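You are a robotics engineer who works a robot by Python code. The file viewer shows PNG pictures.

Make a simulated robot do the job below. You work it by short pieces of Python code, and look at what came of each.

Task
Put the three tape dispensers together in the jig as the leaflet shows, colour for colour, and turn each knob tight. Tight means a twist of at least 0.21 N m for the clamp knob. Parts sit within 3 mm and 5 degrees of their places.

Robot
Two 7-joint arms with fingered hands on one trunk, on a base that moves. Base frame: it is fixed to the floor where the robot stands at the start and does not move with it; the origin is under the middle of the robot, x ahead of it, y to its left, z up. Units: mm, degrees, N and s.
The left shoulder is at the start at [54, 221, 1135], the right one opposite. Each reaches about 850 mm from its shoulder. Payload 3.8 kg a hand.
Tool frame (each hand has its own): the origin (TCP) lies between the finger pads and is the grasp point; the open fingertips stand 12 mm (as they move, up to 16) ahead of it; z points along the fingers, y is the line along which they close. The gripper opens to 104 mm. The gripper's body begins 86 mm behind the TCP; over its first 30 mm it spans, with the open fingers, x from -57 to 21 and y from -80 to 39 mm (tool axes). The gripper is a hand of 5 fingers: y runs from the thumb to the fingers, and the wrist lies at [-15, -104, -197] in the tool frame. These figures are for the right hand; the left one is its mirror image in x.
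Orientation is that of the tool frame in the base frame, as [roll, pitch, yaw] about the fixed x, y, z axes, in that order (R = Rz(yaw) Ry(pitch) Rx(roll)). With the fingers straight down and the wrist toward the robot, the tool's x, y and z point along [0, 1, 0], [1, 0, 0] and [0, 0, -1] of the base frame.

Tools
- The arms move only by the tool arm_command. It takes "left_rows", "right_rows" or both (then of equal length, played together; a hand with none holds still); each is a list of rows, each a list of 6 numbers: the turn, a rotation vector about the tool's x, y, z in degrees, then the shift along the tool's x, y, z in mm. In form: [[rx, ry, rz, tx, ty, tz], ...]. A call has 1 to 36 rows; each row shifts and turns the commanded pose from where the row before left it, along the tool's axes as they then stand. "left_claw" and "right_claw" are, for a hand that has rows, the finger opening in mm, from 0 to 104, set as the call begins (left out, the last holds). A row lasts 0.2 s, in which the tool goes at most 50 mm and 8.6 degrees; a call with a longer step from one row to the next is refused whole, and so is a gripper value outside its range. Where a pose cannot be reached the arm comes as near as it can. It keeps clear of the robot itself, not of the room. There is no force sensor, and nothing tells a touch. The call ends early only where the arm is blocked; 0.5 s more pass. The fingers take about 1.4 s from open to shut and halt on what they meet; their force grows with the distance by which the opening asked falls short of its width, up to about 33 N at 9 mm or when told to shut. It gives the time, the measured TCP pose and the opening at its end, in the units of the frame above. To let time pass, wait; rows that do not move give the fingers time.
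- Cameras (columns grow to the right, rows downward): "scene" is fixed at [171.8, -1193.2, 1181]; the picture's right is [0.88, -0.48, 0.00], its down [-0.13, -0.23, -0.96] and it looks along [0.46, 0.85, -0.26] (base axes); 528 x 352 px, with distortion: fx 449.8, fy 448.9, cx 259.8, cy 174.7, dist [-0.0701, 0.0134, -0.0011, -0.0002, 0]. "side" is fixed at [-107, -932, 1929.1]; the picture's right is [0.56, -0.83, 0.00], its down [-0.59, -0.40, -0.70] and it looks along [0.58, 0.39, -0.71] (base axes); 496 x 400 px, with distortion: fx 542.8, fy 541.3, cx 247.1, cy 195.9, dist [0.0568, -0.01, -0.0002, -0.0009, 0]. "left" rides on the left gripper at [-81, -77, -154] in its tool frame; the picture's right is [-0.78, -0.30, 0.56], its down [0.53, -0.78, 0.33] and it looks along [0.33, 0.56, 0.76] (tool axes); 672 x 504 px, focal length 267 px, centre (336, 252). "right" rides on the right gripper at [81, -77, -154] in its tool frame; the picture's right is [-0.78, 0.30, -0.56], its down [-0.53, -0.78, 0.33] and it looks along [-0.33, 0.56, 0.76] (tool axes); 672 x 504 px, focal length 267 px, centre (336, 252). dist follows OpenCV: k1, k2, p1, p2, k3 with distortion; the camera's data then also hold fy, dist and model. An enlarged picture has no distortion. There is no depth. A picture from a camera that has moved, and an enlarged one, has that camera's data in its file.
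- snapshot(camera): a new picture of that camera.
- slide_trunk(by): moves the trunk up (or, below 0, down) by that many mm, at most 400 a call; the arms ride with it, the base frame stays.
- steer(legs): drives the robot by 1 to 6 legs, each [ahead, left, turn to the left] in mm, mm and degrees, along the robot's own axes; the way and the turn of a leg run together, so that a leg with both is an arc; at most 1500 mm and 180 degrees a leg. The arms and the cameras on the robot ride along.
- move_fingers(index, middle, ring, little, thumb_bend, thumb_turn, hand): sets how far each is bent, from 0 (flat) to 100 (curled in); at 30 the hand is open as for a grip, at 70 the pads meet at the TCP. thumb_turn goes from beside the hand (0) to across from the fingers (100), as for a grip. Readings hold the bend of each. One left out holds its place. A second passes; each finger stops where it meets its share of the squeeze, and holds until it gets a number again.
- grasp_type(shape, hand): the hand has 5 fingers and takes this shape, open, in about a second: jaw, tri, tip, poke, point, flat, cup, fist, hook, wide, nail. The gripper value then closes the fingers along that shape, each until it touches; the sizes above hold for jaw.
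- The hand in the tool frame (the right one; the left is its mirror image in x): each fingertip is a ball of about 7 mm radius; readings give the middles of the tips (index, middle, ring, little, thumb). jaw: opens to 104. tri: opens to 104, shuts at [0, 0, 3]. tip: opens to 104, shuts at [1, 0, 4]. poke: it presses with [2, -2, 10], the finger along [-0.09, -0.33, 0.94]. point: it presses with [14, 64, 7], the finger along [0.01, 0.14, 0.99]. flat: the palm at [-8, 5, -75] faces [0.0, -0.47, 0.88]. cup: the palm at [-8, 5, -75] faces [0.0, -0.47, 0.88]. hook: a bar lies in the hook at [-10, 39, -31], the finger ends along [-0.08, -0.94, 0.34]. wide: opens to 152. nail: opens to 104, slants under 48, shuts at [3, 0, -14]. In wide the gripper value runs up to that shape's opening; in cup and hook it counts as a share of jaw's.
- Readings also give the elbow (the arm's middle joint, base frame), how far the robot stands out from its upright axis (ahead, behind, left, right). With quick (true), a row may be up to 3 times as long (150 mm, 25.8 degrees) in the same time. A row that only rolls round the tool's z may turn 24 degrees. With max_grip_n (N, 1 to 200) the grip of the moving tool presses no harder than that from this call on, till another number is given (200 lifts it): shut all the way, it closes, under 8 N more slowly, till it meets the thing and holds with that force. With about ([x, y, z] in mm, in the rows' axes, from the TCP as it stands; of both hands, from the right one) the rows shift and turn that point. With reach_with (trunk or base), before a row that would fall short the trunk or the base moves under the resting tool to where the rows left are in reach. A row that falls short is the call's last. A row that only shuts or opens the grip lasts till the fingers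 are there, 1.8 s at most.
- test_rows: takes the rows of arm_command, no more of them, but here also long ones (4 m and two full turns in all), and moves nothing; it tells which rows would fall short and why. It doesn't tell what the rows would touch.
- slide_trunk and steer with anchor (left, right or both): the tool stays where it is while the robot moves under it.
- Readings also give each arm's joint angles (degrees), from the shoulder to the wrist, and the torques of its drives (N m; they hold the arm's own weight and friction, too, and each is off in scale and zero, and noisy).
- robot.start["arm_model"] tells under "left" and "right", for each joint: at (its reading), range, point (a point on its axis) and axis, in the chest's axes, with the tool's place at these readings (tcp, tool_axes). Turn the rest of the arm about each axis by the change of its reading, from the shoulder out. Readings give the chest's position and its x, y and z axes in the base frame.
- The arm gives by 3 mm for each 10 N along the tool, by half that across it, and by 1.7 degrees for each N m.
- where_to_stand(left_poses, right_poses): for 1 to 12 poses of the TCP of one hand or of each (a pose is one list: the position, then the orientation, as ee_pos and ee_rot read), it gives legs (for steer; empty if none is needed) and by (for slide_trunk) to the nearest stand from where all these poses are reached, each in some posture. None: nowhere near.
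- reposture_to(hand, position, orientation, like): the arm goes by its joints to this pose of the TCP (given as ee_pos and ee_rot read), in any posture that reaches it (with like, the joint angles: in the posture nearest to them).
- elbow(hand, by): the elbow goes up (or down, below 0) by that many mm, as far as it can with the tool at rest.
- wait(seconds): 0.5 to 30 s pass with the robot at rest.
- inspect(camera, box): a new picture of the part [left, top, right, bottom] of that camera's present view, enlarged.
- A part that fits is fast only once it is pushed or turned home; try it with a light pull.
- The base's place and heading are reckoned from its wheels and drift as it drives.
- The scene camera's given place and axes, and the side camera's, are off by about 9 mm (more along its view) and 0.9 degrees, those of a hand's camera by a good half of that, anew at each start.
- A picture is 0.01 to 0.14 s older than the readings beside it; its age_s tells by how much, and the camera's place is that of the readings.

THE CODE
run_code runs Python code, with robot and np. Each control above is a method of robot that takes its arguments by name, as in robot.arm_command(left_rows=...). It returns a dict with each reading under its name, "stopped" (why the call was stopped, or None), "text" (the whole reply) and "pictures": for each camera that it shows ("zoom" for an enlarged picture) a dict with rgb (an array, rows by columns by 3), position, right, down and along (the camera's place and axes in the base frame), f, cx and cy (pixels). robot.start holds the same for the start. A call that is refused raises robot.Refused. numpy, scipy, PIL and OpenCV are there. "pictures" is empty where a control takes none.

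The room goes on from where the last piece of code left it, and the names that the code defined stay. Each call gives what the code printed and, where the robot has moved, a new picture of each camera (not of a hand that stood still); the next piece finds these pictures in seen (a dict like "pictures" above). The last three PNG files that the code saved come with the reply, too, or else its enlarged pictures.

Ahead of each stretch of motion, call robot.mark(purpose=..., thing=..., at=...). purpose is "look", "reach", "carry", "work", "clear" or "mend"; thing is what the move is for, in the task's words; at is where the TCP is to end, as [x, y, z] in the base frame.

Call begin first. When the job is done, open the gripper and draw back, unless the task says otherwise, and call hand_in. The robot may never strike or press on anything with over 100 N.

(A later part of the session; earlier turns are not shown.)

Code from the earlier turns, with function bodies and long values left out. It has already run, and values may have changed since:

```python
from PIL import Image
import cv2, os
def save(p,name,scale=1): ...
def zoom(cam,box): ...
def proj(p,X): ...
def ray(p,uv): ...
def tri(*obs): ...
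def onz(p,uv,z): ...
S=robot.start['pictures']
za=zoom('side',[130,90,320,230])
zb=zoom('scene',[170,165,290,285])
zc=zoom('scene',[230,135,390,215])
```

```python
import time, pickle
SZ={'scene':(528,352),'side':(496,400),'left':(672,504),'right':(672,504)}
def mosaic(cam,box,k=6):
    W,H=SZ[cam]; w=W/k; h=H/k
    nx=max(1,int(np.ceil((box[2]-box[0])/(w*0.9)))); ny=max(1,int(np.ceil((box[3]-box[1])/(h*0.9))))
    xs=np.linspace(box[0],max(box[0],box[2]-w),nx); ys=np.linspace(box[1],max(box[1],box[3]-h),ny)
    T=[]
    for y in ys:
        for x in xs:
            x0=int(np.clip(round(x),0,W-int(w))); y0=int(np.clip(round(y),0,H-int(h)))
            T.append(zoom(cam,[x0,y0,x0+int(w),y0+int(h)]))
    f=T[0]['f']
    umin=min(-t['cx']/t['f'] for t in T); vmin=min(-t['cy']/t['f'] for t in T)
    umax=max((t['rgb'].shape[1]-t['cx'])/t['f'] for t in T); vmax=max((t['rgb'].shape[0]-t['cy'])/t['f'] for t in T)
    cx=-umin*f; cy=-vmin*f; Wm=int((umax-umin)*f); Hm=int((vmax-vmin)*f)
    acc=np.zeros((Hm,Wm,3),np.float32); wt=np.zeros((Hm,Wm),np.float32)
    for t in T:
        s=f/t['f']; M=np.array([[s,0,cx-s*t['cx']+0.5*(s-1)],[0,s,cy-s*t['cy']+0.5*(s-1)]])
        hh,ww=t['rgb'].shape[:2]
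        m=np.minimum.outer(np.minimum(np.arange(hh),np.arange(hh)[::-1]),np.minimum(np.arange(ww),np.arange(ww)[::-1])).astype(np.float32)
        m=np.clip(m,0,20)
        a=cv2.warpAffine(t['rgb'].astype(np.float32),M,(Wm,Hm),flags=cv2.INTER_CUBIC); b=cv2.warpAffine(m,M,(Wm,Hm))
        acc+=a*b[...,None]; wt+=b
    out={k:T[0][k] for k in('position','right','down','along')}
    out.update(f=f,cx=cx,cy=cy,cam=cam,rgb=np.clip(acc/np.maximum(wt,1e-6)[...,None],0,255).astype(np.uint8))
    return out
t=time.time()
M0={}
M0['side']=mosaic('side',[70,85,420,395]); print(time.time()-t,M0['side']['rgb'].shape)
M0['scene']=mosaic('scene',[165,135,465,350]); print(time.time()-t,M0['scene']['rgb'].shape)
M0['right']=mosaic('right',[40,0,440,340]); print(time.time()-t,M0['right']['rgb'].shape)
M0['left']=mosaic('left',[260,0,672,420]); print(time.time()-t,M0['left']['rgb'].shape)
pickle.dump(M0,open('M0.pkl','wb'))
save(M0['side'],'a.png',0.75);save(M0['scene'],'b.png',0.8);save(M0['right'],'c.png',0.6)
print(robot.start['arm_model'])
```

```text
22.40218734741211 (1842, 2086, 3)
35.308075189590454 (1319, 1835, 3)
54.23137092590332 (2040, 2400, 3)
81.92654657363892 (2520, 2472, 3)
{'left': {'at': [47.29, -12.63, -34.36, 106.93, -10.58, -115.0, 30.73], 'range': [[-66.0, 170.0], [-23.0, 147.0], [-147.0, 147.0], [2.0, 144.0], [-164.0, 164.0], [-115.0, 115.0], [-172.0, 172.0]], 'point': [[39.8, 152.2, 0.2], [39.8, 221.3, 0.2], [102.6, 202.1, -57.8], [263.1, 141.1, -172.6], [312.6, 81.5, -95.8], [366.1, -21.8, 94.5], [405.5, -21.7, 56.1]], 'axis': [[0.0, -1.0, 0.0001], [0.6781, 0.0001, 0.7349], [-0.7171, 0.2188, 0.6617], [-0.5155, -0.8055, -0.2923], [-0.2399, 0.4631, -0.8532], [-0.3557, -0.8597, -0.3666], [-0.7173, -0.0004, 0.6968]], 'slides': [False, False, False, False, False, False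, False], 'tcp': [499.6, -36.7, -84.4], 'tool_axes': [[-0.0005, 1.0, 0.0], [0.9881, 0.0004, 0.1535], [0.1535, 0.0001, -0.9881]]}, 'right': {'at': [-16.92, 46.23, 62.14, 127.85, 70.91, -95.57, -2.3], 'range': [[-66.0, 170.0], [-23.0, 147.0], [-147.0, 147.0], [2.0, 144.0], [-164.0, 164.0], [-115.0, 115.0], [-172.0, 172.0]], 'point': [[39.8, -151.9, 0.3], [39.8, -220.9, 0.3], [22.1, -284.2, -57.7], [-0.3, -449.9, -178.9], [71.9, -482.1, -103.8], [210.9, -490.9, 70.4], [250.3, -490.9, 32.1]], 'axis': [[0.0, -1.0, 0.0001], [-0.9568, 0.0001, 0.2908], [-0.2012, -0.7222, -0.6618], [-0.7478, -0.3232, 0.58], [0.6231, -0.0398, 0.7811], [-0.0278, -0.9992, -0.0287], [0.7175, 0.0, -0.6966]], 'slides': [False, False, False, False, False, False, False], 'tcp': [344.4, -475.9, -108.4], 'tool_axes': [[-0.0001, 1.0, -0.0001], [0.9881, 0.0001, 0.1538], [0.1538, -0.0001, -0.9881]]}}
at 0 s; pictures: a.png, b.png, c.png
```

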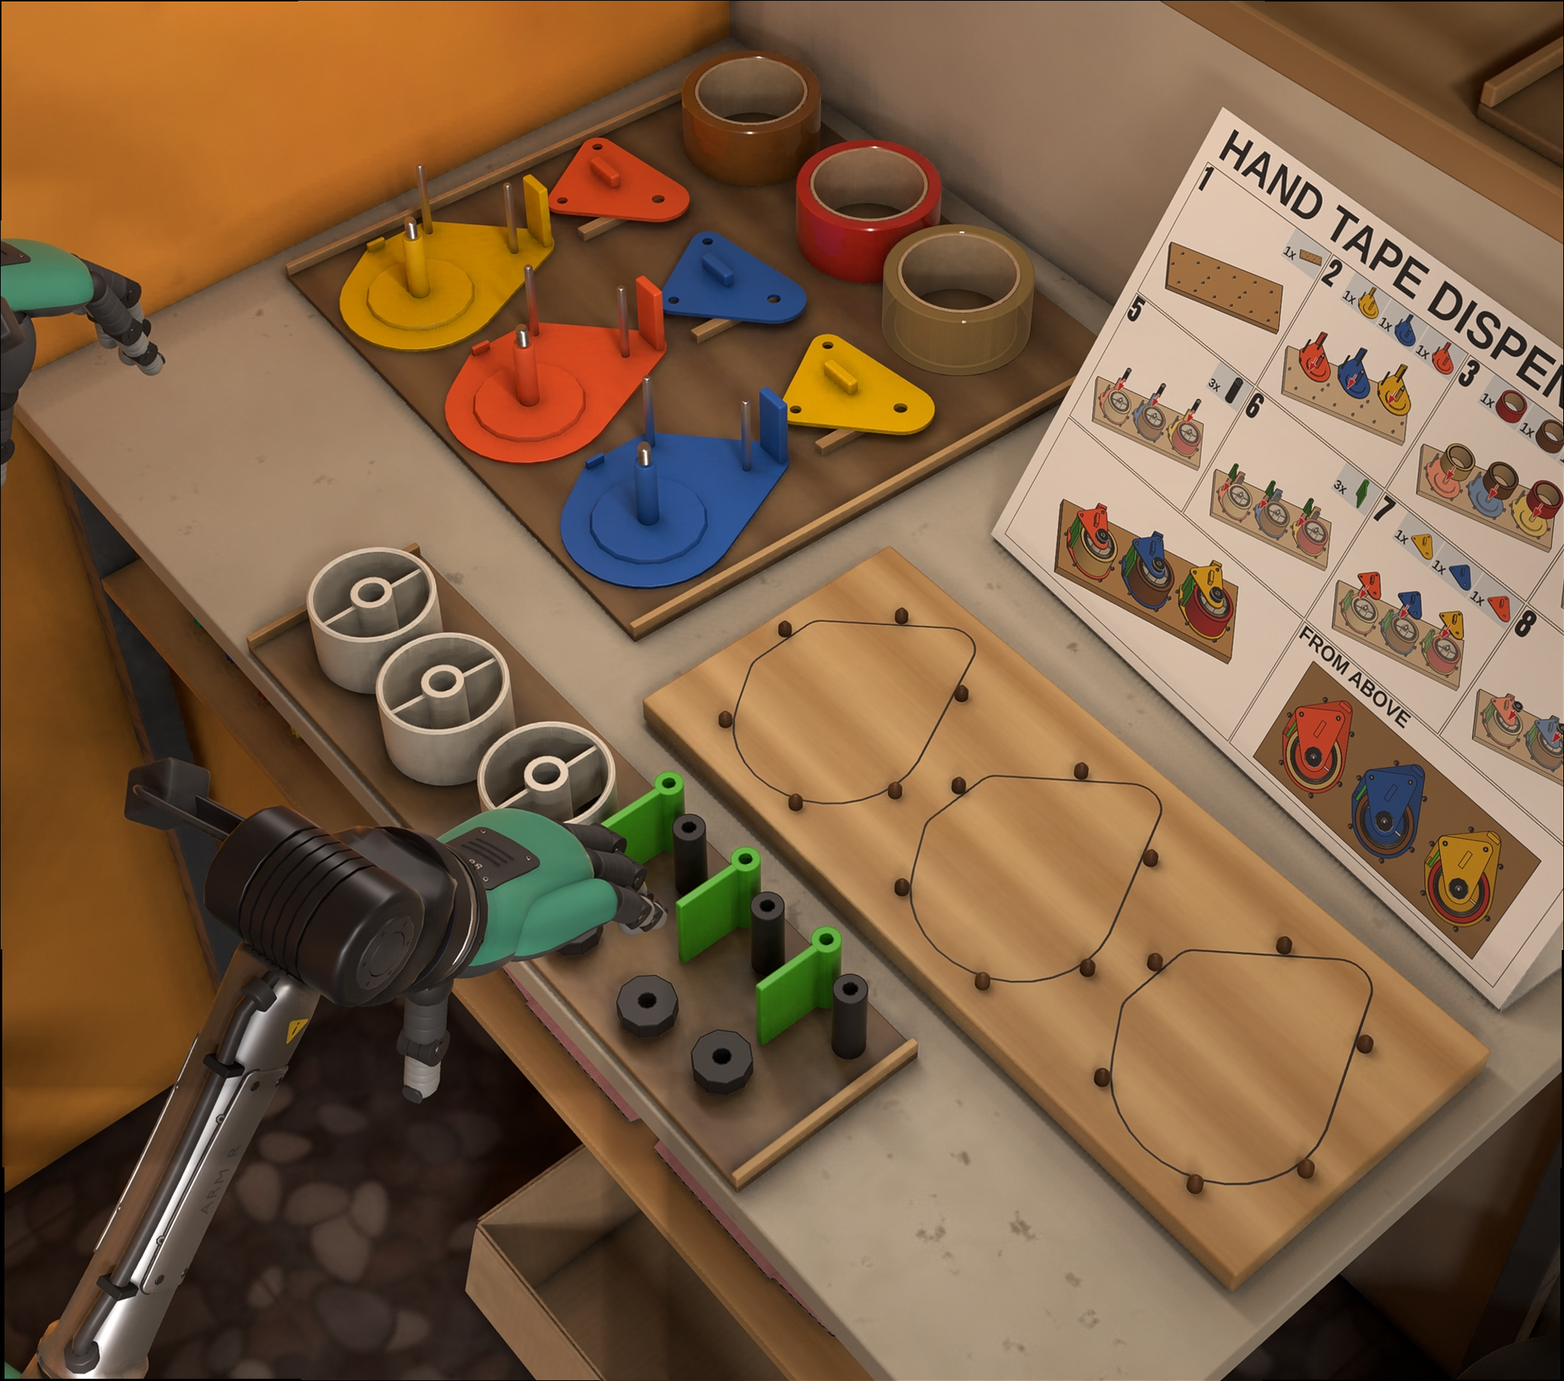

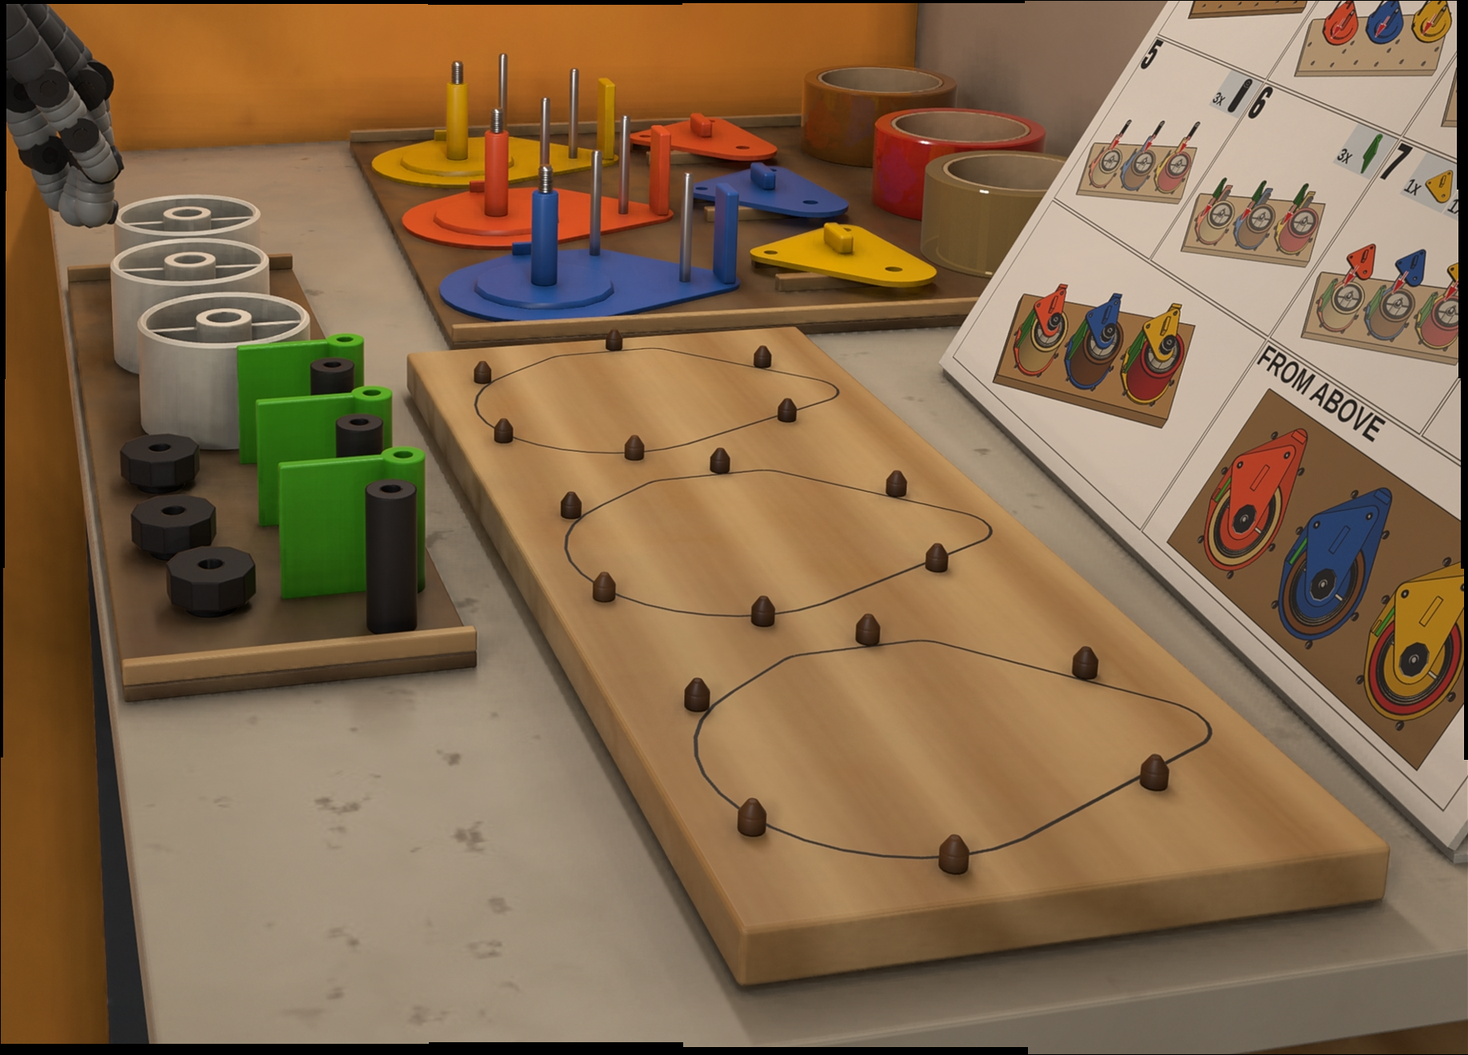

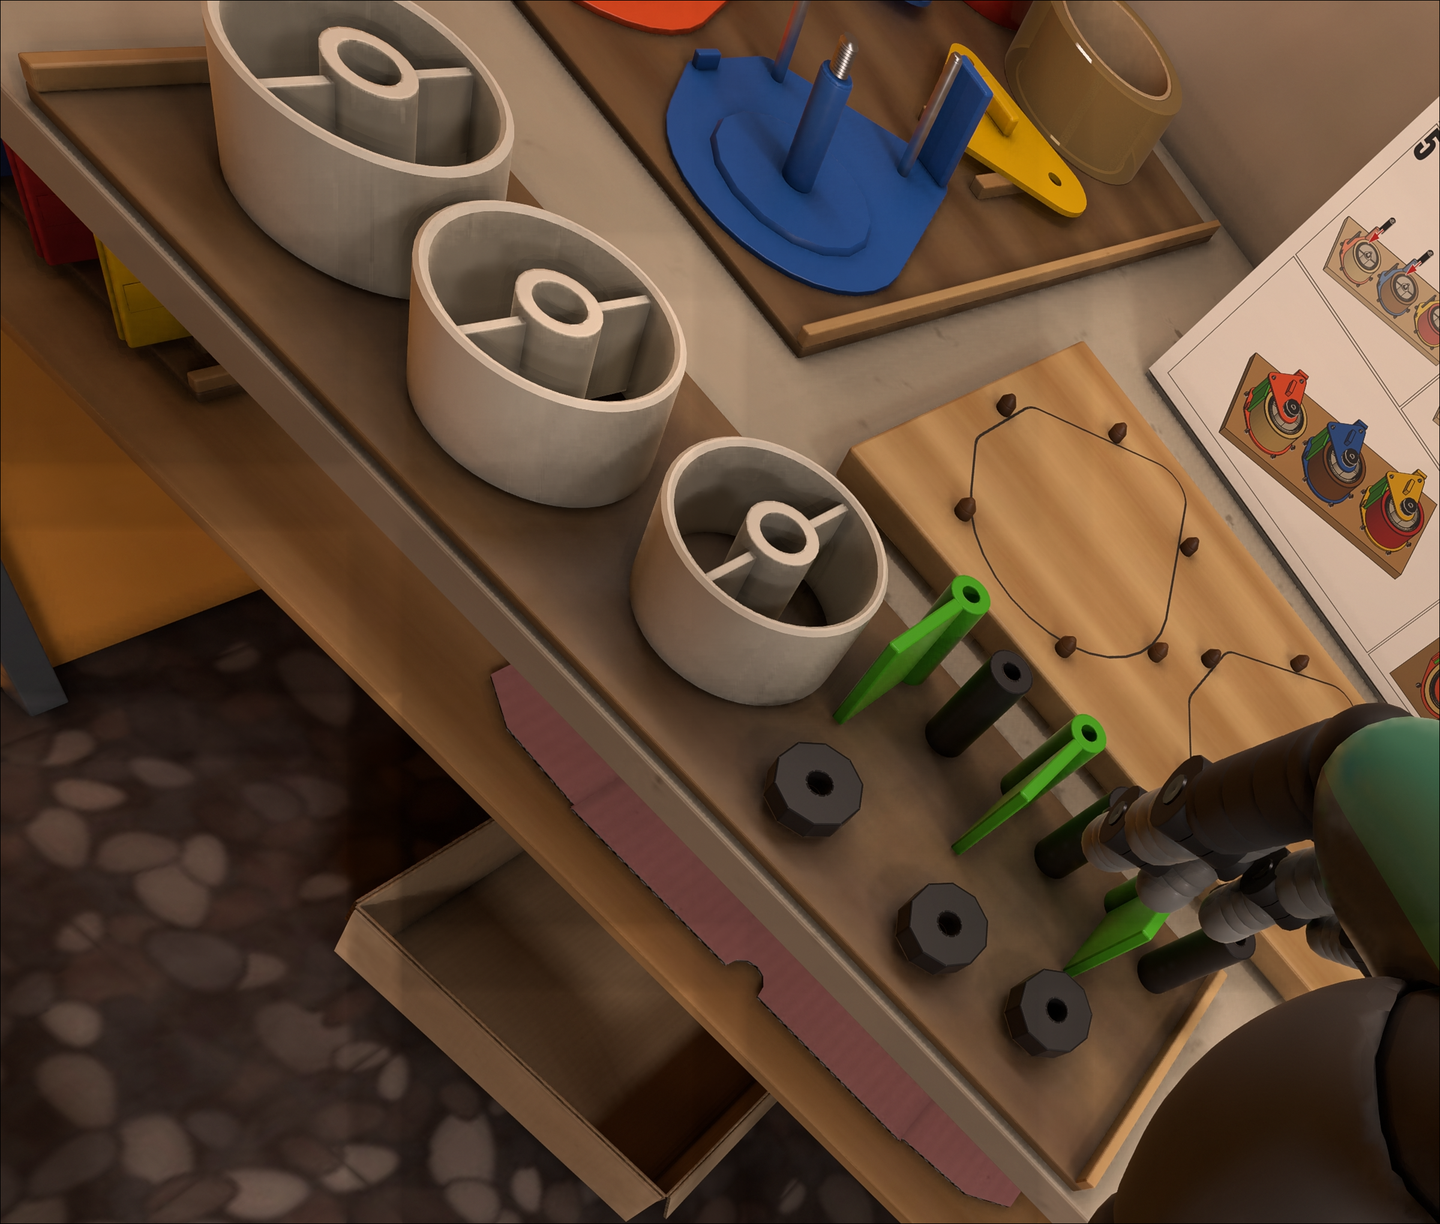

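```python
save(M0['left'],'a.png',0.6)
for c in M0: print(c,{k:v for k,v in M0[c].items() if k!='rgb'})
print(zoom('right',[0,0,112,84])['cx'],zoom('right',[280,210,392,294])['cx'],zoom('right',[280,210,392,294])['cy'])
```

```text
side {'position': array([-107. , -932. , 1929.1]), 'right': array([ 0.5638, -0.8259,  0.    ]), 'down': array([-0.59  , -0.4028, -0.6997]), 'along': array([ 0.5779,  0.3945, -0.7144]), 'f': 3245.1, 'cx': 1057.568767934833, 'cy': 663.1582986207534, 'cam': 'side'}
scene {'position': array([  171.8, -1193.2,  1181. ]), 'right': array([ 0.8766, -0.4813,  0.    ]), 'down': array([-0.1262, -0.2299, -0.965 ]), 'along': array([ 0.4645,  0.8459, -0.2623]), 'f': 2689.2, 'cx': 576.0685248130524, 'cy': 245.852138772398, 'cam': 'scene'}
right {'position': array([ 262.3, -394.5, 1133.4]), 'right': array([ 0.295 , -0.7765,  0.5569]), 'down': array([-0.7772, -0.534 , -0.3329]), 'along': array([ 0.5559, -0.3346, -0.7609]), 'f': 1601.2, 'cx': 1776.0, 'cy': 1512.0, 'cam': 'right'}
left {'position': array([ 418.6, -118.9, 1135.1]), 'right': array([-0.296 , -0.7769, -0.5557]), 'down': array([-0.7783,  0.5335, -0.3313]), 'along': array([ 0.5539,  0.3343, -0.7625]), 'f': 1601.2, 'cx': 456.0, 'cy': 1512.0, 'cam': 'left'}
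2016.0 336.0 252.0
at 0 s; pictures: a.png
```

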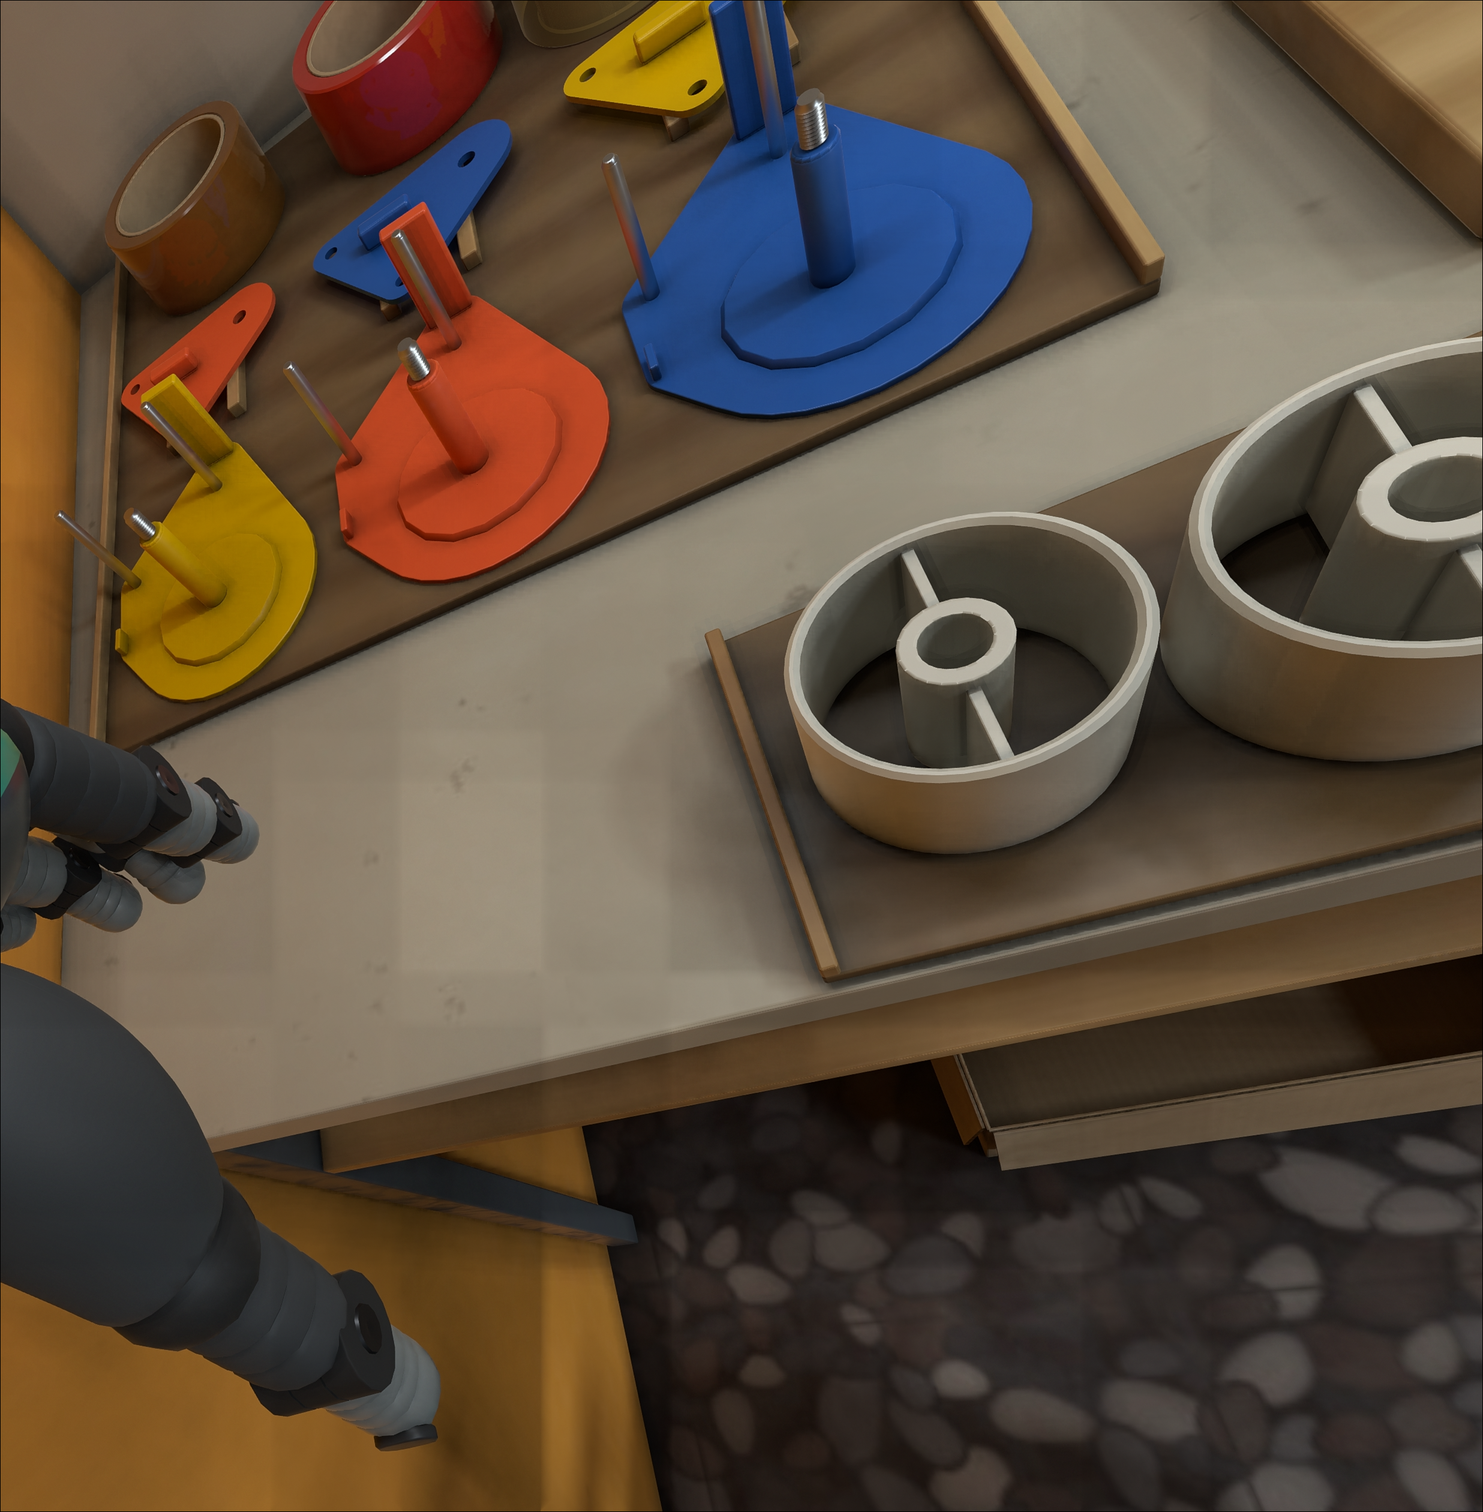

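```python
from scipy.optimize import least_squares
from scipy.spatial.transform import Rotation as Rot
sc={'side':0.75,'scene':0.8,'right':0.6,'left':0.6}
O={'side':dict(hub1=(371,593),hub2=(443,681),hub3=(546,775),g1=(669,783),g2=(745,858),g3=(827,939),r1=(689,827),r2=(767,905),r3=(850,989),k2=(647,1000),k3=(722,1056),
 jNL=(643,699),jFL=(891,546),jFR=(1489,1052),jNR=(1231,1275),cRa=(597,147),cRb=(562,201),cRc=(657,199),cBa=(707,241),cBb=(673,300),cBc=(774,299),cYa=(828,345),cYb=(795,409),cYc=(901,408),
 pYb=(421,166),pYa=(508,185),pRb=(528,267),pRa=(622,288),pBb=(646,378),pBa=(745,403),sY=(410,218),sR=(521,329),sB=(644,446),leaf=(993,535)),
 'scene':dict(hub1=(187,213),hub2=(190,260),hub3=(224,318),g1=(345,339),g2=(372,392),g3=(403,455),r1=(332,364),r2=(359,422),r3=(391,488),k1=(160,447),k2=(174,510),k3=(211,564),
 jNL=(407,354),jFL=(797,327),jFR=(1389,848),jNR=(745,928),cYb=(772,256),cYc=(892,268),cBb=(702,189),cBc=(808,202),cRb=(643,135),cRc=(742,147),
 pYb=(503,55),pYa=(574,69),pRb=(545,98),pRa=(625,116),pBb=(596,151),pBa=(688,174),sY=(457,62),sR=(497,109),sB=(546,166),leaf=(941,363)),
 'right':dict(hub1=(368,62),hub2=(557,302),hub3=(782,533),g1=(971,595),g2=(1088,734),r1=(1012,671),k1=(819,783),k2=(949,924),k3=(1056,1010),jNL=(851,449),jFL=(1083,342),cYc=(1055,179),sB=(849,39),pBa=(958,56),leaf=(1151,368)),
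 'left':dict(hub1=(956,641),hub2=(1450,488),cYa=(587,74),cYb=(697,87),cBa=(331,253),cBc=(467,158),cRa=(135,388),cRc=(239,316),pYb=(60,514),pYa=(146,406),pRb=(290,366),pRa=(399,235),pBb=(610,158),sY=(132,514),sR=(406,344),sB=(809,96))}
O={c:{k:np.array(v)/sc[c] for k,v in O[c].items()} for c in O}
names=sorted({k for c in O for k in O[c]})
P0={n:tri(*[(M0[c],O[c][n]) for c in O if n in O[c]])[0] for n in names}
def adj(p,x):
    q=dict(p); Rm=np.stack([p['right'],p['down'],p['along']],1); U,_,Vt=np.linalg.svd(Rm); Rm=U@Vt
    q['position']=p['position']+Rm@x[3:6]
    Rm=Rm@Rot.from_rotvec(np.radians(x[:3])).as_matrix()
    q['right'],q['down'],q['along']=Rm.T
    return q
cams=list(O)
def res(x):
    r=[];Pn=dict(zip(names,x[24:].reshape(-1,3)))
    for i,c in enumerate(cams):
        q=adj(M0[c],x[6*i:6*i+6])
        for n,uv in O[c].items(): r+=list((proj(q,Pn[n])[0]-uv)/1.5)
        s=(0.5,6) if c in('side','scene') else (0.3,3)
        r+=list(x[6*i:6*i+3]/s[0])+list(x[6*i+3:6*i+6]/s[1])
    for grp in (['hub1','hub2','hub3'],['jNL','jFL','jFR','jNR'],['g1','g2','g3'],['k1','k2','k3'],['pYb','pYa','pRb','pRa','pBb','pBa']):
        z=np.array([Pn[n][2] for n in grp]); r+=list((z-z.mean())/0.3)
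    return np.array(r)
x0=np.r_[np.zeros(24),np.concatenate([P0[n] for n in names])]
sol=least_squares(res,x0,loss='soft_l1')
np.set_printoptions(precision=2,suppress=True,linewidth=160)
print(sol.x[:24].reshape(4,6)); print(np.sqrt(np.mean(sol.fun**2)),np.abs(sol.fun).max())
P=dict(zip(names,sol.x[24:].reshape(-1,3)))
for n in names: print(n,P[n])
CAL={c:sol.x[6*i:6*i+6] for i,c in enumerate(cams)}
```

```text
[[ 0.23  0.39  0.24  0.25 -0.49  3.72]
 [ 0.1  -0.16 -0.44 -4.15  1.61 -2.65]
 [-0.13  0.12 -0.61  2.56  0.45  0.3 ]
 [-0.16 -0.54  0.24 -1.54  0.87  0.67]]
0.5004247458527136 2.6262982192163995
cBa [ 953.51 -150.93  849.88]
cBb [ 891.2  -167.12  848.82]
cBc [ 928.29 -223.34  849.97]
cRa [995.22 -23.72 851.65]
cRb [931.65 -41.06 850.93]
cRc [972.18 -95.14 850.46]
cYa [ 911.24 -279.12  848.95]
cYb [ 848.06 -295.97  848.26]
cYc [ 884.36 -352.41  850.67]
g1 [ 530.85 -426.36  889.5 ]
g2 [ 512.65 -488.49  889.49]
g3 [ 494.46 -551.33  889.48]
hub1 [ 550.07 -199.68  885.2 ]
hub2 [ 520.91 -276.78  885.21]
hub3 [ 501.78 -365.46  885.24]
jFL [ 775.83 -413.46  852.56]
jFR [ 646.48 -853.49  852.55]
jNL [ 593.46 -360.97  852.55]
jNR [ 466.2  -800.58  852.52]
k1 [ 450.72 -419.55  853.8 ]
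k2 [ 432.57 -482.07  853.83]
k3 [ 427.09 -532.76  853.77]
leaf [ 831.03 -454.    838.9 ]
pBa [ 790.76 -296.75  900.  ]
pBb [ 774.15 -232.76  899.88]
pRa [ 833.78 -168.84  899.76]
pRb [ 817.23 -105.61  899.87]
pYa [877.54 -40.73 899.91]
pYb [861.06  22.19 899.87]
r1 [ 512.95 -452.26  889.85]
r2 [ 494.89 -514.23  889.29]
r3 [ 476.3  -577.36  889.87]
sB [ 719.41 -271.75  906.45]
sR [ 762.15 -144.39  906.94]
sY [805.22 -16.68 907.08]
at 0 s; pictures: none, as the robot has not moved
```

```python
C0={c:adj(M0[c],CAL[c]) for c in M0}
d=(P['jNL']-P['jNR'])+(P['jFL']-P['jFR']); TH=np.degrees(np.arctan2(-d[0],d[1])); print(TH)
def Rz(a): return Rot.from_euler('z',a,degrees=True).as_matrix()
RT=Rz(TH)
def toT(X): return np.array(X,float)@RT
def frT(X): return np.array(X,float)@RT.T
for n in names: print(n,toT(P[n]))
def t2(a,b): 
    X,e=tri((C0['side'],np.array(a)/0.75),(C0['scene'],np.array(b)/0.8)); return toT(X),e
print('brown',t2((751,89),(880,78)),'red',t2((868,179),(960,125)))
print('tray corners',t2((635,640),(450,348)),t2((738,1191),(126,700)),t2((917,1057),(476,665)),t2((287,272),(351,137)))
print('tan',toT(onz(C0['side'],np.array((959,268))/0.75,889)))
print('wall corner',toT(onz(C0['side'],np.array((733,40))/0.75,833)),'table corner',toT(onz(C0['side'],np.array((18,415))/0.75,833)))
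print('leaflet top',toT(tri((C0['side'],np.array((1222,108))/0.75),(adj(S['scene'],CAL['scene']),(431,94)))[0]))
def pose(u,v,z,yaw=0): return list(frT([u,v,z]))+[180,0,90+TH+yaw]
for nm,L in dict(rolls=[pose(1050,230,880),pose(1050,-30,880)],roll1=[pose(1050,-30,880)],fr=[pose(778,209,890),pose(740,-545,900)],fr2=[pose(767,-60,890),pose(740,-405,900)],jig=[pose(800,-265,900),pose(800,-545,900),pose(583,-38,880),pose(550,-392,850)]).items():
    r=robot.where_to_stand(right_poses=L); print(nm,r['text'])
r=robot.where_to_stand(left_poses=[pose(1050,230,880),pose(1050,-30,880)]); print(r)
```

```text
-16.263718747135414
cBa [957.63 122.15 849.88]
cBb [902.34  89.15 848.82]
cBc [953.69  45.57 849.97]
cRa [962.04 255.95 851.65]
cRb [905.87 221.5  850.93]
cRc [959.92 180.93 850.46]
cYa [952.95 -12.75 848.95]
cYb [897.02 -46.62 848.26]
cYc [947.66 -90.63 850.67]
g1 [ 629.02 -260.63  889.5 ]
g2 [ 628.94 -325.37  889.49]
g3 [ 629.08 -390.79  889.48]
hub1 [583.98 -37.64 885.2 ]
hub2 [ 577.58 -119.82  885.21]
hub3 [ 584.05 -210.3   885.24]
jFL [ 860.58 -179.64  852.56]
jFR [ 859.63 -638.29  852.55]
jNL [ 670.81 -180.32  852.55]
jNR [ 671.75 -637.98  852.52]
k1 [ 550.18 -276.53  853.8 ]
k2 [ 550.26 -341.63  853.83]
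k3 [ 559.2  -391.83  853.77]
leaf [ 924.92 -203.09  838.9 ]
pBa [842.22 -63.42 900.  ]
pBb [808.36  -6.64 899.88]
pRa [847.7   71.43 899.76]
pRb [814.1  127.49 899.87]
pYa [853.83 206.67 899.91]
pYb [820.39 262.45 899.87]
r1 [ 619.09 -290.5   889.85]
r2 [ 619.1  -355.05  889.29]
r3 [ 618.93 -420.87  889.87]
sB [766.72 -59.4  906.45]
sR [772.09  74.84 906.94]
sY [777.67 209.5  907.08]
brown (array([1060.84,  199.76,  887.77]), [0.1, 0.1]) red (array([1057.22,   68.26,  886.66]), [0.4, 0.4])
tray corners (array([ 702.55, -128.92,  836.15]), [0.8, 0.8]) (array([ 525.18, -446.34,  832.78]), [0.3, 0.3]) (array([ 643.67, -446.58,  833.25]), [0.0, 0.0]) (array([721.73, 290.02, 841.17]), [0.9, 0.9])
tan [1039.51  -43.89  889.  ]
wall corner [1137.8   317.43  833.  ] table corner [513.61 286.61 833.  ]
leaflet top [1071.44 -213.88 1099.55]
rolls legs: [[225.0, -75.0, 0.0], [0.0, 0.0, 60.0]]
by: -100.0
roll1 legs: [[225.0, -75.0, 0.0], [0.0, 0.0, 15.0]]
by: -200.0
fr legs: [[150.0, -75.0, 0.0], [0.0, 0.0, 15.0]]
by: -100.0
fr2 legs: [[75.0, -75.0, 0.0]]
by: 0.0
jig legs: [[75.0, -150.0, 0.0]]
by: 0.0
{'stopped': None, 'text': 'legs: [[225.0, -75.0, 0.0], [0.0, 0.0, -60.0]]\nby: -100.0', 'legs': [[225.0, -75.0, 0.0], [0.0, 0.0, -60.0]], 'by': -100.0, 'pictures': {}}
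at 0 s; pictures: scene, side
```

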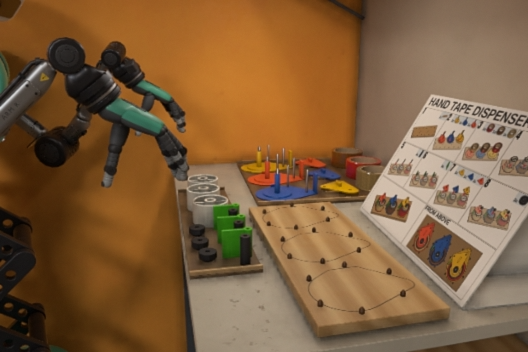

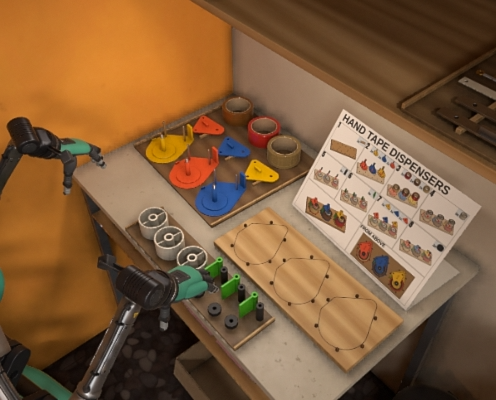

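```python
za=zoom('right',[0,130,500,504]); save(za,'a.png',2)
zb=zoom('left',[330,248,672,504]); save(zb,'b.png',2)
zc=zoom('scene',[0,0,528,352]); zd=zoom('side',[0,0,496,400])
im=Image.new('RGB',(1056,704+800)); im.paste(Image.fromarray(np.clip(255*(zc['rgb']/255.)**0.6,0,255).astype(np.uint8)).resize((1056,704),Image.LANCZOS),(0,0)); im.paste(Image.fromarray(np.clip(255*(zd['rgb']/255.)**0.6,0,255).astype(np.uint8)).resize((992,800),Image.LANCZOS),(0,704)); im.save('c.png')
sd=adj(S['side'],CAL['side'])
for z in (1300,1400,1450,1500,1600): print(z,toT(onz(sd,(160,0),z)),toT(onz(sd,(496,195),z)))
```

```text
1300 [ 831.77  217.48 1300.  ] [ 867.6 -703.2 1300. ]
1400 [ 724.65   35.59 1400.  ] [ 754.77 -738.2  1400.  ]
1450 [ 671.09  -55.35 1450.  ] [ 698.35 -755.7  1450.  ]
1500 [ 617.53 -146.29 1500.  ] [ 641.93 -773.2  1500.  ]
1600 [ 510.41 -328.18 1600.  ] [ 529.09 -808.19 1600.  ]
at 0 s; pictures: a.png, b.png, c.png
```

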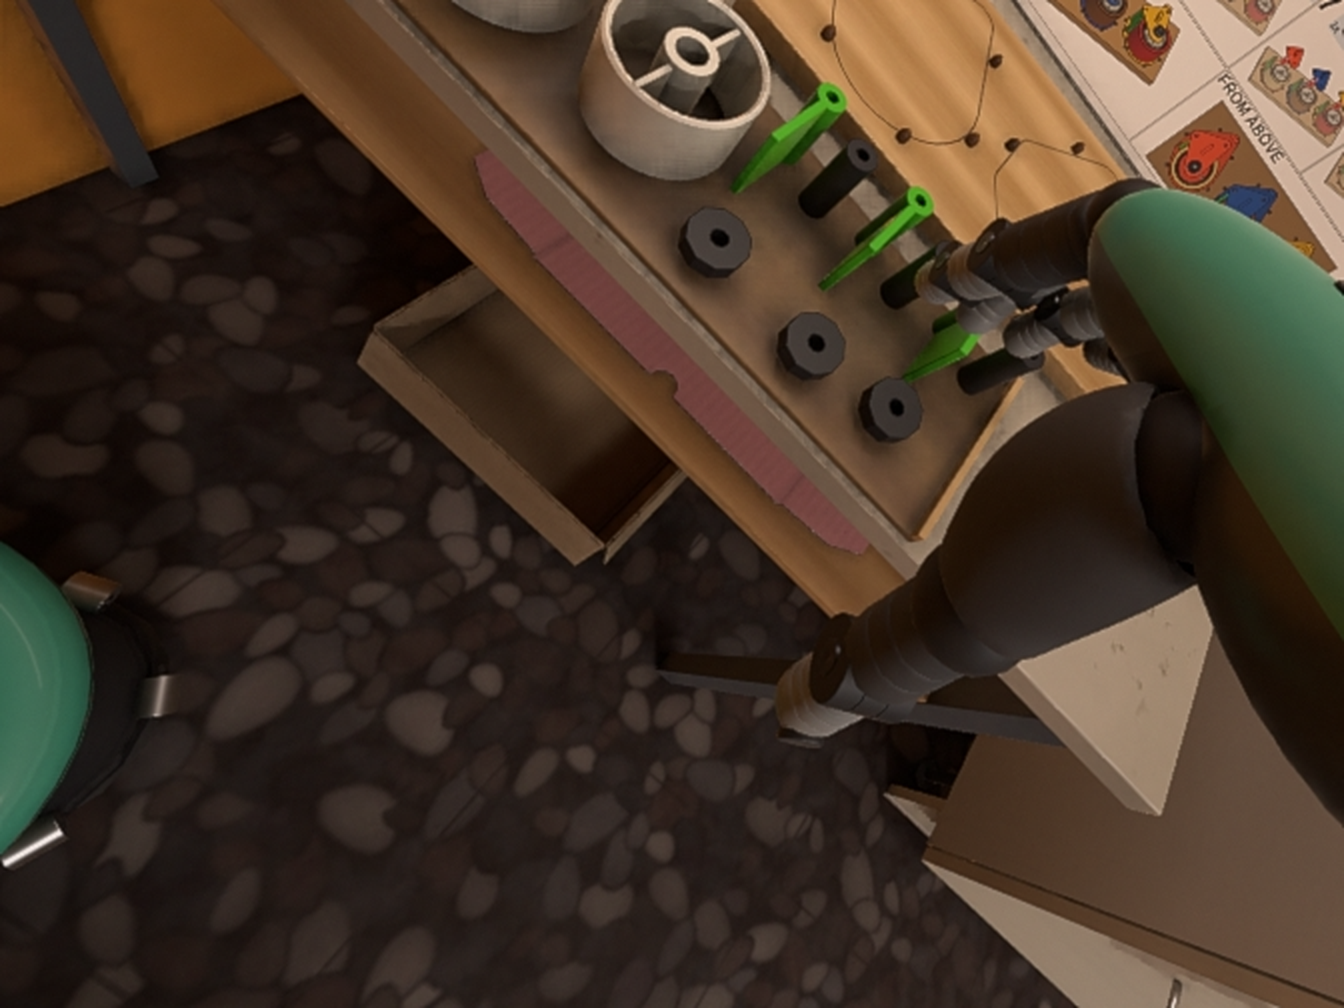

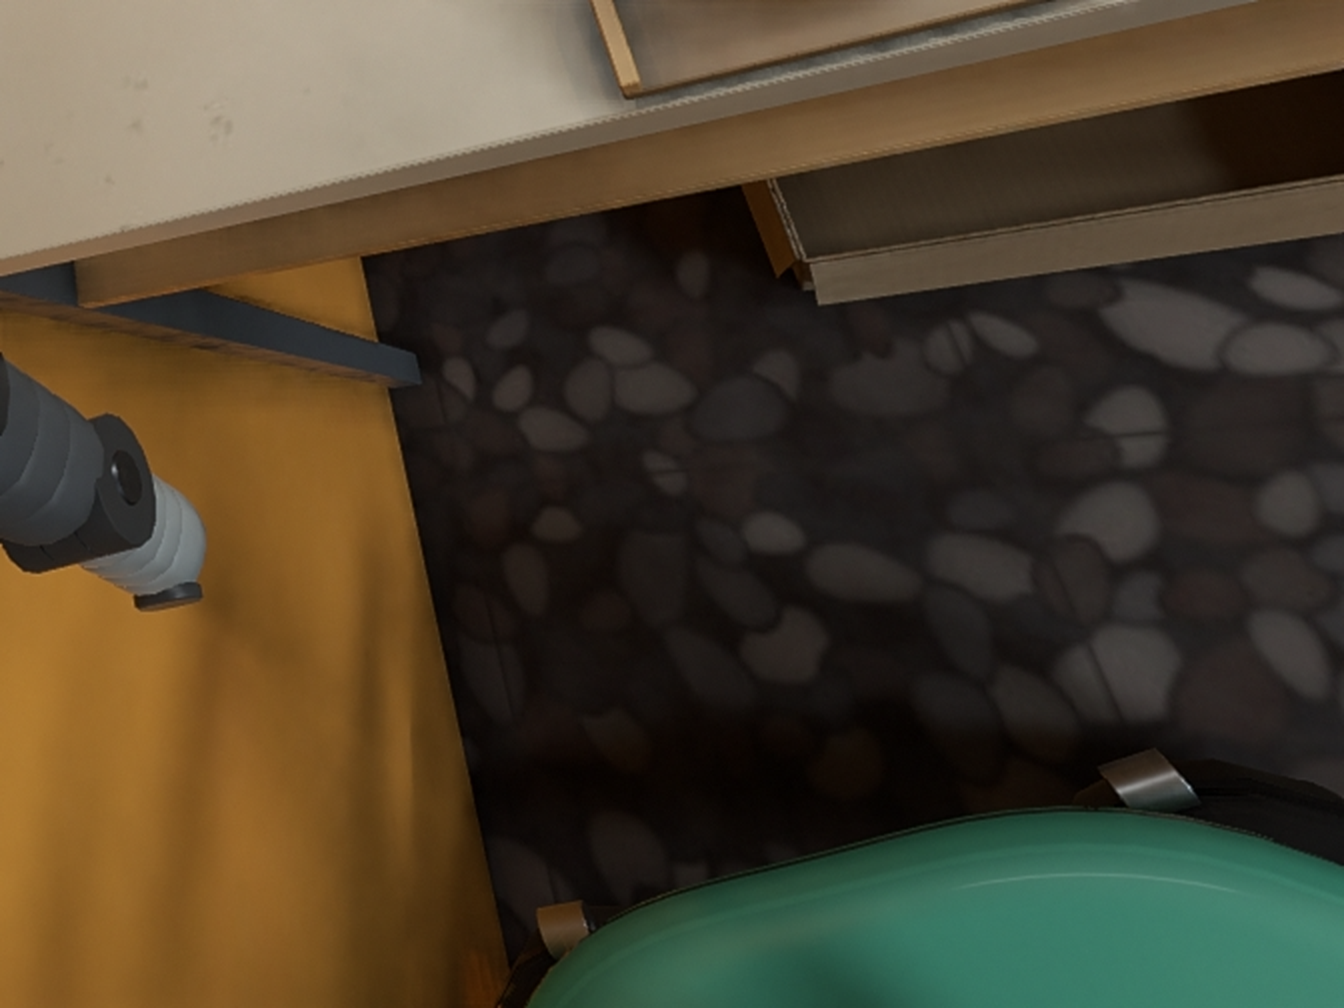

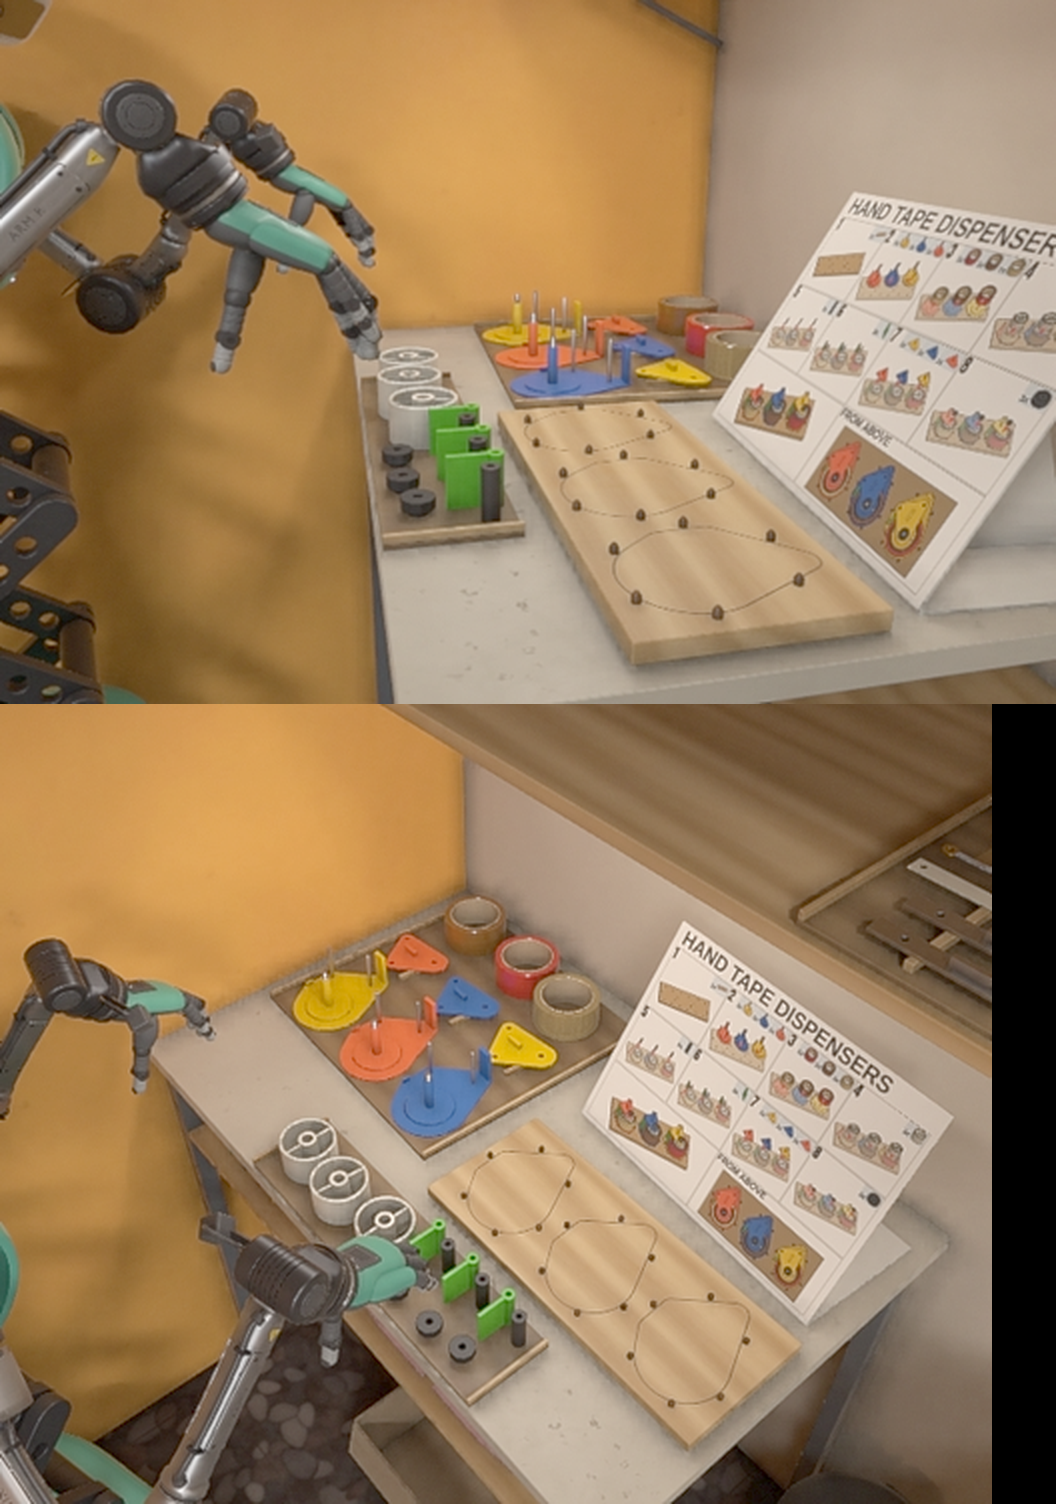

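```python
def tt(*o):
    X,e=tri(*o); return toT(X),e
print('box top',tt((C0['right'],np.array((357,905))/.6),(C0['left'],np.array((990,1130))/.6),(C0['side'],np.array((481,1221))/.75)))
print('box bottom',tt((C0['right'],np.array((335,948))/.6),(C0['left'],np.array((1001,1168))/.6),(C0['side'],np.array((466,1287))/.75)))
print('box right bottom',toT(onz(C0['right'],np.array((626,1219))/.6,0)))
zr=adj(za,CAL['right']); zl=adj(zb,CAL['left'])
print('leg L',toT(onz(zl,(210,192),0)),'leg R',toT(onz(zr,(332,338),0)))
print('base clip',tri((zr,(58,297)),(zl,(578,380))))
for z in (100,200,300): print(z,onz(zr,(88,345),z),onz(zr,(58,297),z),onz(zl,(578,378),z),onz(zl,(280,455),z))
print('lower shelf corner',tt((C0['left'],np.array((325,1170))/.6),(C0['side'],np.array((103,580))/.75)))
scn=adj(S['scene'],CAL['scene'])
o,dd=ray(scn,(360,22)); oT,dT=toT(o),toT(dd); print('brace',oT+dT*(1135-oT[0])/dT[0])
for uv in ((38,260),(35,225),(47,305),(0,15),(28,5),(10,75)):
    o,dd=ray(scn,uv); print(uv,o+dd*(-80-o[1])/dd[1])
```

```text
box top (array([576.31, -42.94, 156.73]), [1.4, 2.5, 2.5])
box bottom (array([554.11, -43.94,  78.  ]), [1.6, 1.5, 1.1])
box right bottom [ 568.81 -416.72    0.  ]
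leg L [536.79 294.86   0.  ] leg R [ 541.27 -620.82    0.  ]
base clip (array([ 220.42, -187.48,  121.56]), [1.0, 1.0])
100 [ 165.9  -277.85  100.  ] [ 220.37 -183.53  100.  ] [ 217.09 -189.89  100.  ] [216.85 199.12 100.  ]
200 [ 175.28 -289.35  200.  ] [ 224.48 -204.15  200.  ] [ 236.57 -182.85  200.  ] [236.35 168.58 200.  ]
300 [ 184.65 -300.85  300.  ] [ 228.59 -224.77  300.  ] [ 256.05 -175.81  300.  ] [255.86 138.04 300.  ]
lower shelf corner (array([537.72, 291.21, 653.53]), [0.3, 0.3])
brace [1135.    321.7  1285.12]
(38, 260) [163.87 -80.   697.83]
(35, 225) [168.2  -80.   788.04]
(47, 305) [169.04 -80.   572.49]
(0, 15) [ 150.75  -80.   1261.53]
(28, 5) [ 207.08  -80.   1283.35]
(10, 75) [ 156.66  -80.   1137.13]
at 0 s; pictures: none, as the robot has not moved
```

```python
def ortho(p,u0,u1,v0,v1,z,s=5,grid=10,gam=1.0):
    # picture: up = +u, left = +v
    us=u1-(np.arange(int((u1-u0)*s))+.5)/s; vs=v1-(np.arange(int((v1-v0)*s))+.5)/s
    V,U=np.meshgrid(vs,us); X=frT(np.stack([U.ravel(),V.ravel(),np.full(U.size,z)],1))
    uv=proj(p,X).reshape(U.shape+(2,)).astype(np.float32)-0.5
    im=cv2.remap(p['rgb'],uv[...,0],uv[...,1],cv2.INTER_CUBIC)
    im=(255*(im/255.)**gam).astype(np.uint8)
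    if grid:
        ov=im.copy()
        for u in range(int(np.ceil(u0/grid))*grid,int(u1)+1,grid):
            y=int(round((u1-u)*s-.5)); cv2.line(ov,(0,y),(im.shape[1],y),(255,255,255),1)
        for v in range(int(np.ceil(v0/grid))*grid,int(v1)+1,grid):
            x=int(round((v1-v)*s-.5)); cv2.line(ov,(x,0),(x,im.shape[0]),(255,255,255),1)
        im=cv2.addWeighted(im,.75,ov,.25,0)
        st=grid*(2 if grid*s<45 else 1)
        for u in range(int(np.ceil(u0/st))*st,int(u1)+1,st): cv2.putText(im,str(u),(2,int((u1-u)*s)+4),0,.42,(255,255,255),1,cv2.LINE_AA)
        for v in range(int(np.ceil(v0/st))*st,int(v1)+1,st): cv2.putText(im,str(v),(int((v1-v)*s)-14,12),0,.42,(255,255,255),1,cv2.LINE_AA)
    return im
def sv(im,n): Image.fromarray(im).save(n)
sv(ortho(C0['side'],660,870,-650,-170,852.5,s=3.2),'a.png')
sv(np.hstack([ortho(C0['side'],700,880,-130,20,841,s=5),ortho(C0['left'],700,880,-130,20,841,s=5)]),'b.png')
sv(ortho(C0['side'],970,1130,-110,270,887,s=4),'c.png')
print('cabinet',[toT(onz(zr,(463,430),z)) for z in (500,600,700,800)],toT(onz(zr,(443,396),0)))
print('wheel clips',onz(zr,(86,347),121),onz(zr,(57,297),121),onz(zr,(30,420),121))
```

```text
cabinet [array([ 496.35, -780.78,  500.  ]), array([ 475.41, -706.16,  600.  ]), array([ 454.47, -631.53,  700.  ]), array([ 433.53, -556.91,  800.  ])] [  633.21 -1030.74     0.  ]
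wheel clips [ 164.12 -279.79  121.  ] [ 220.71 -186.63  121.  ] [  47.59 -284.56  121.  ]
at 0 s; pictures: a.png, b.png, c.png
```

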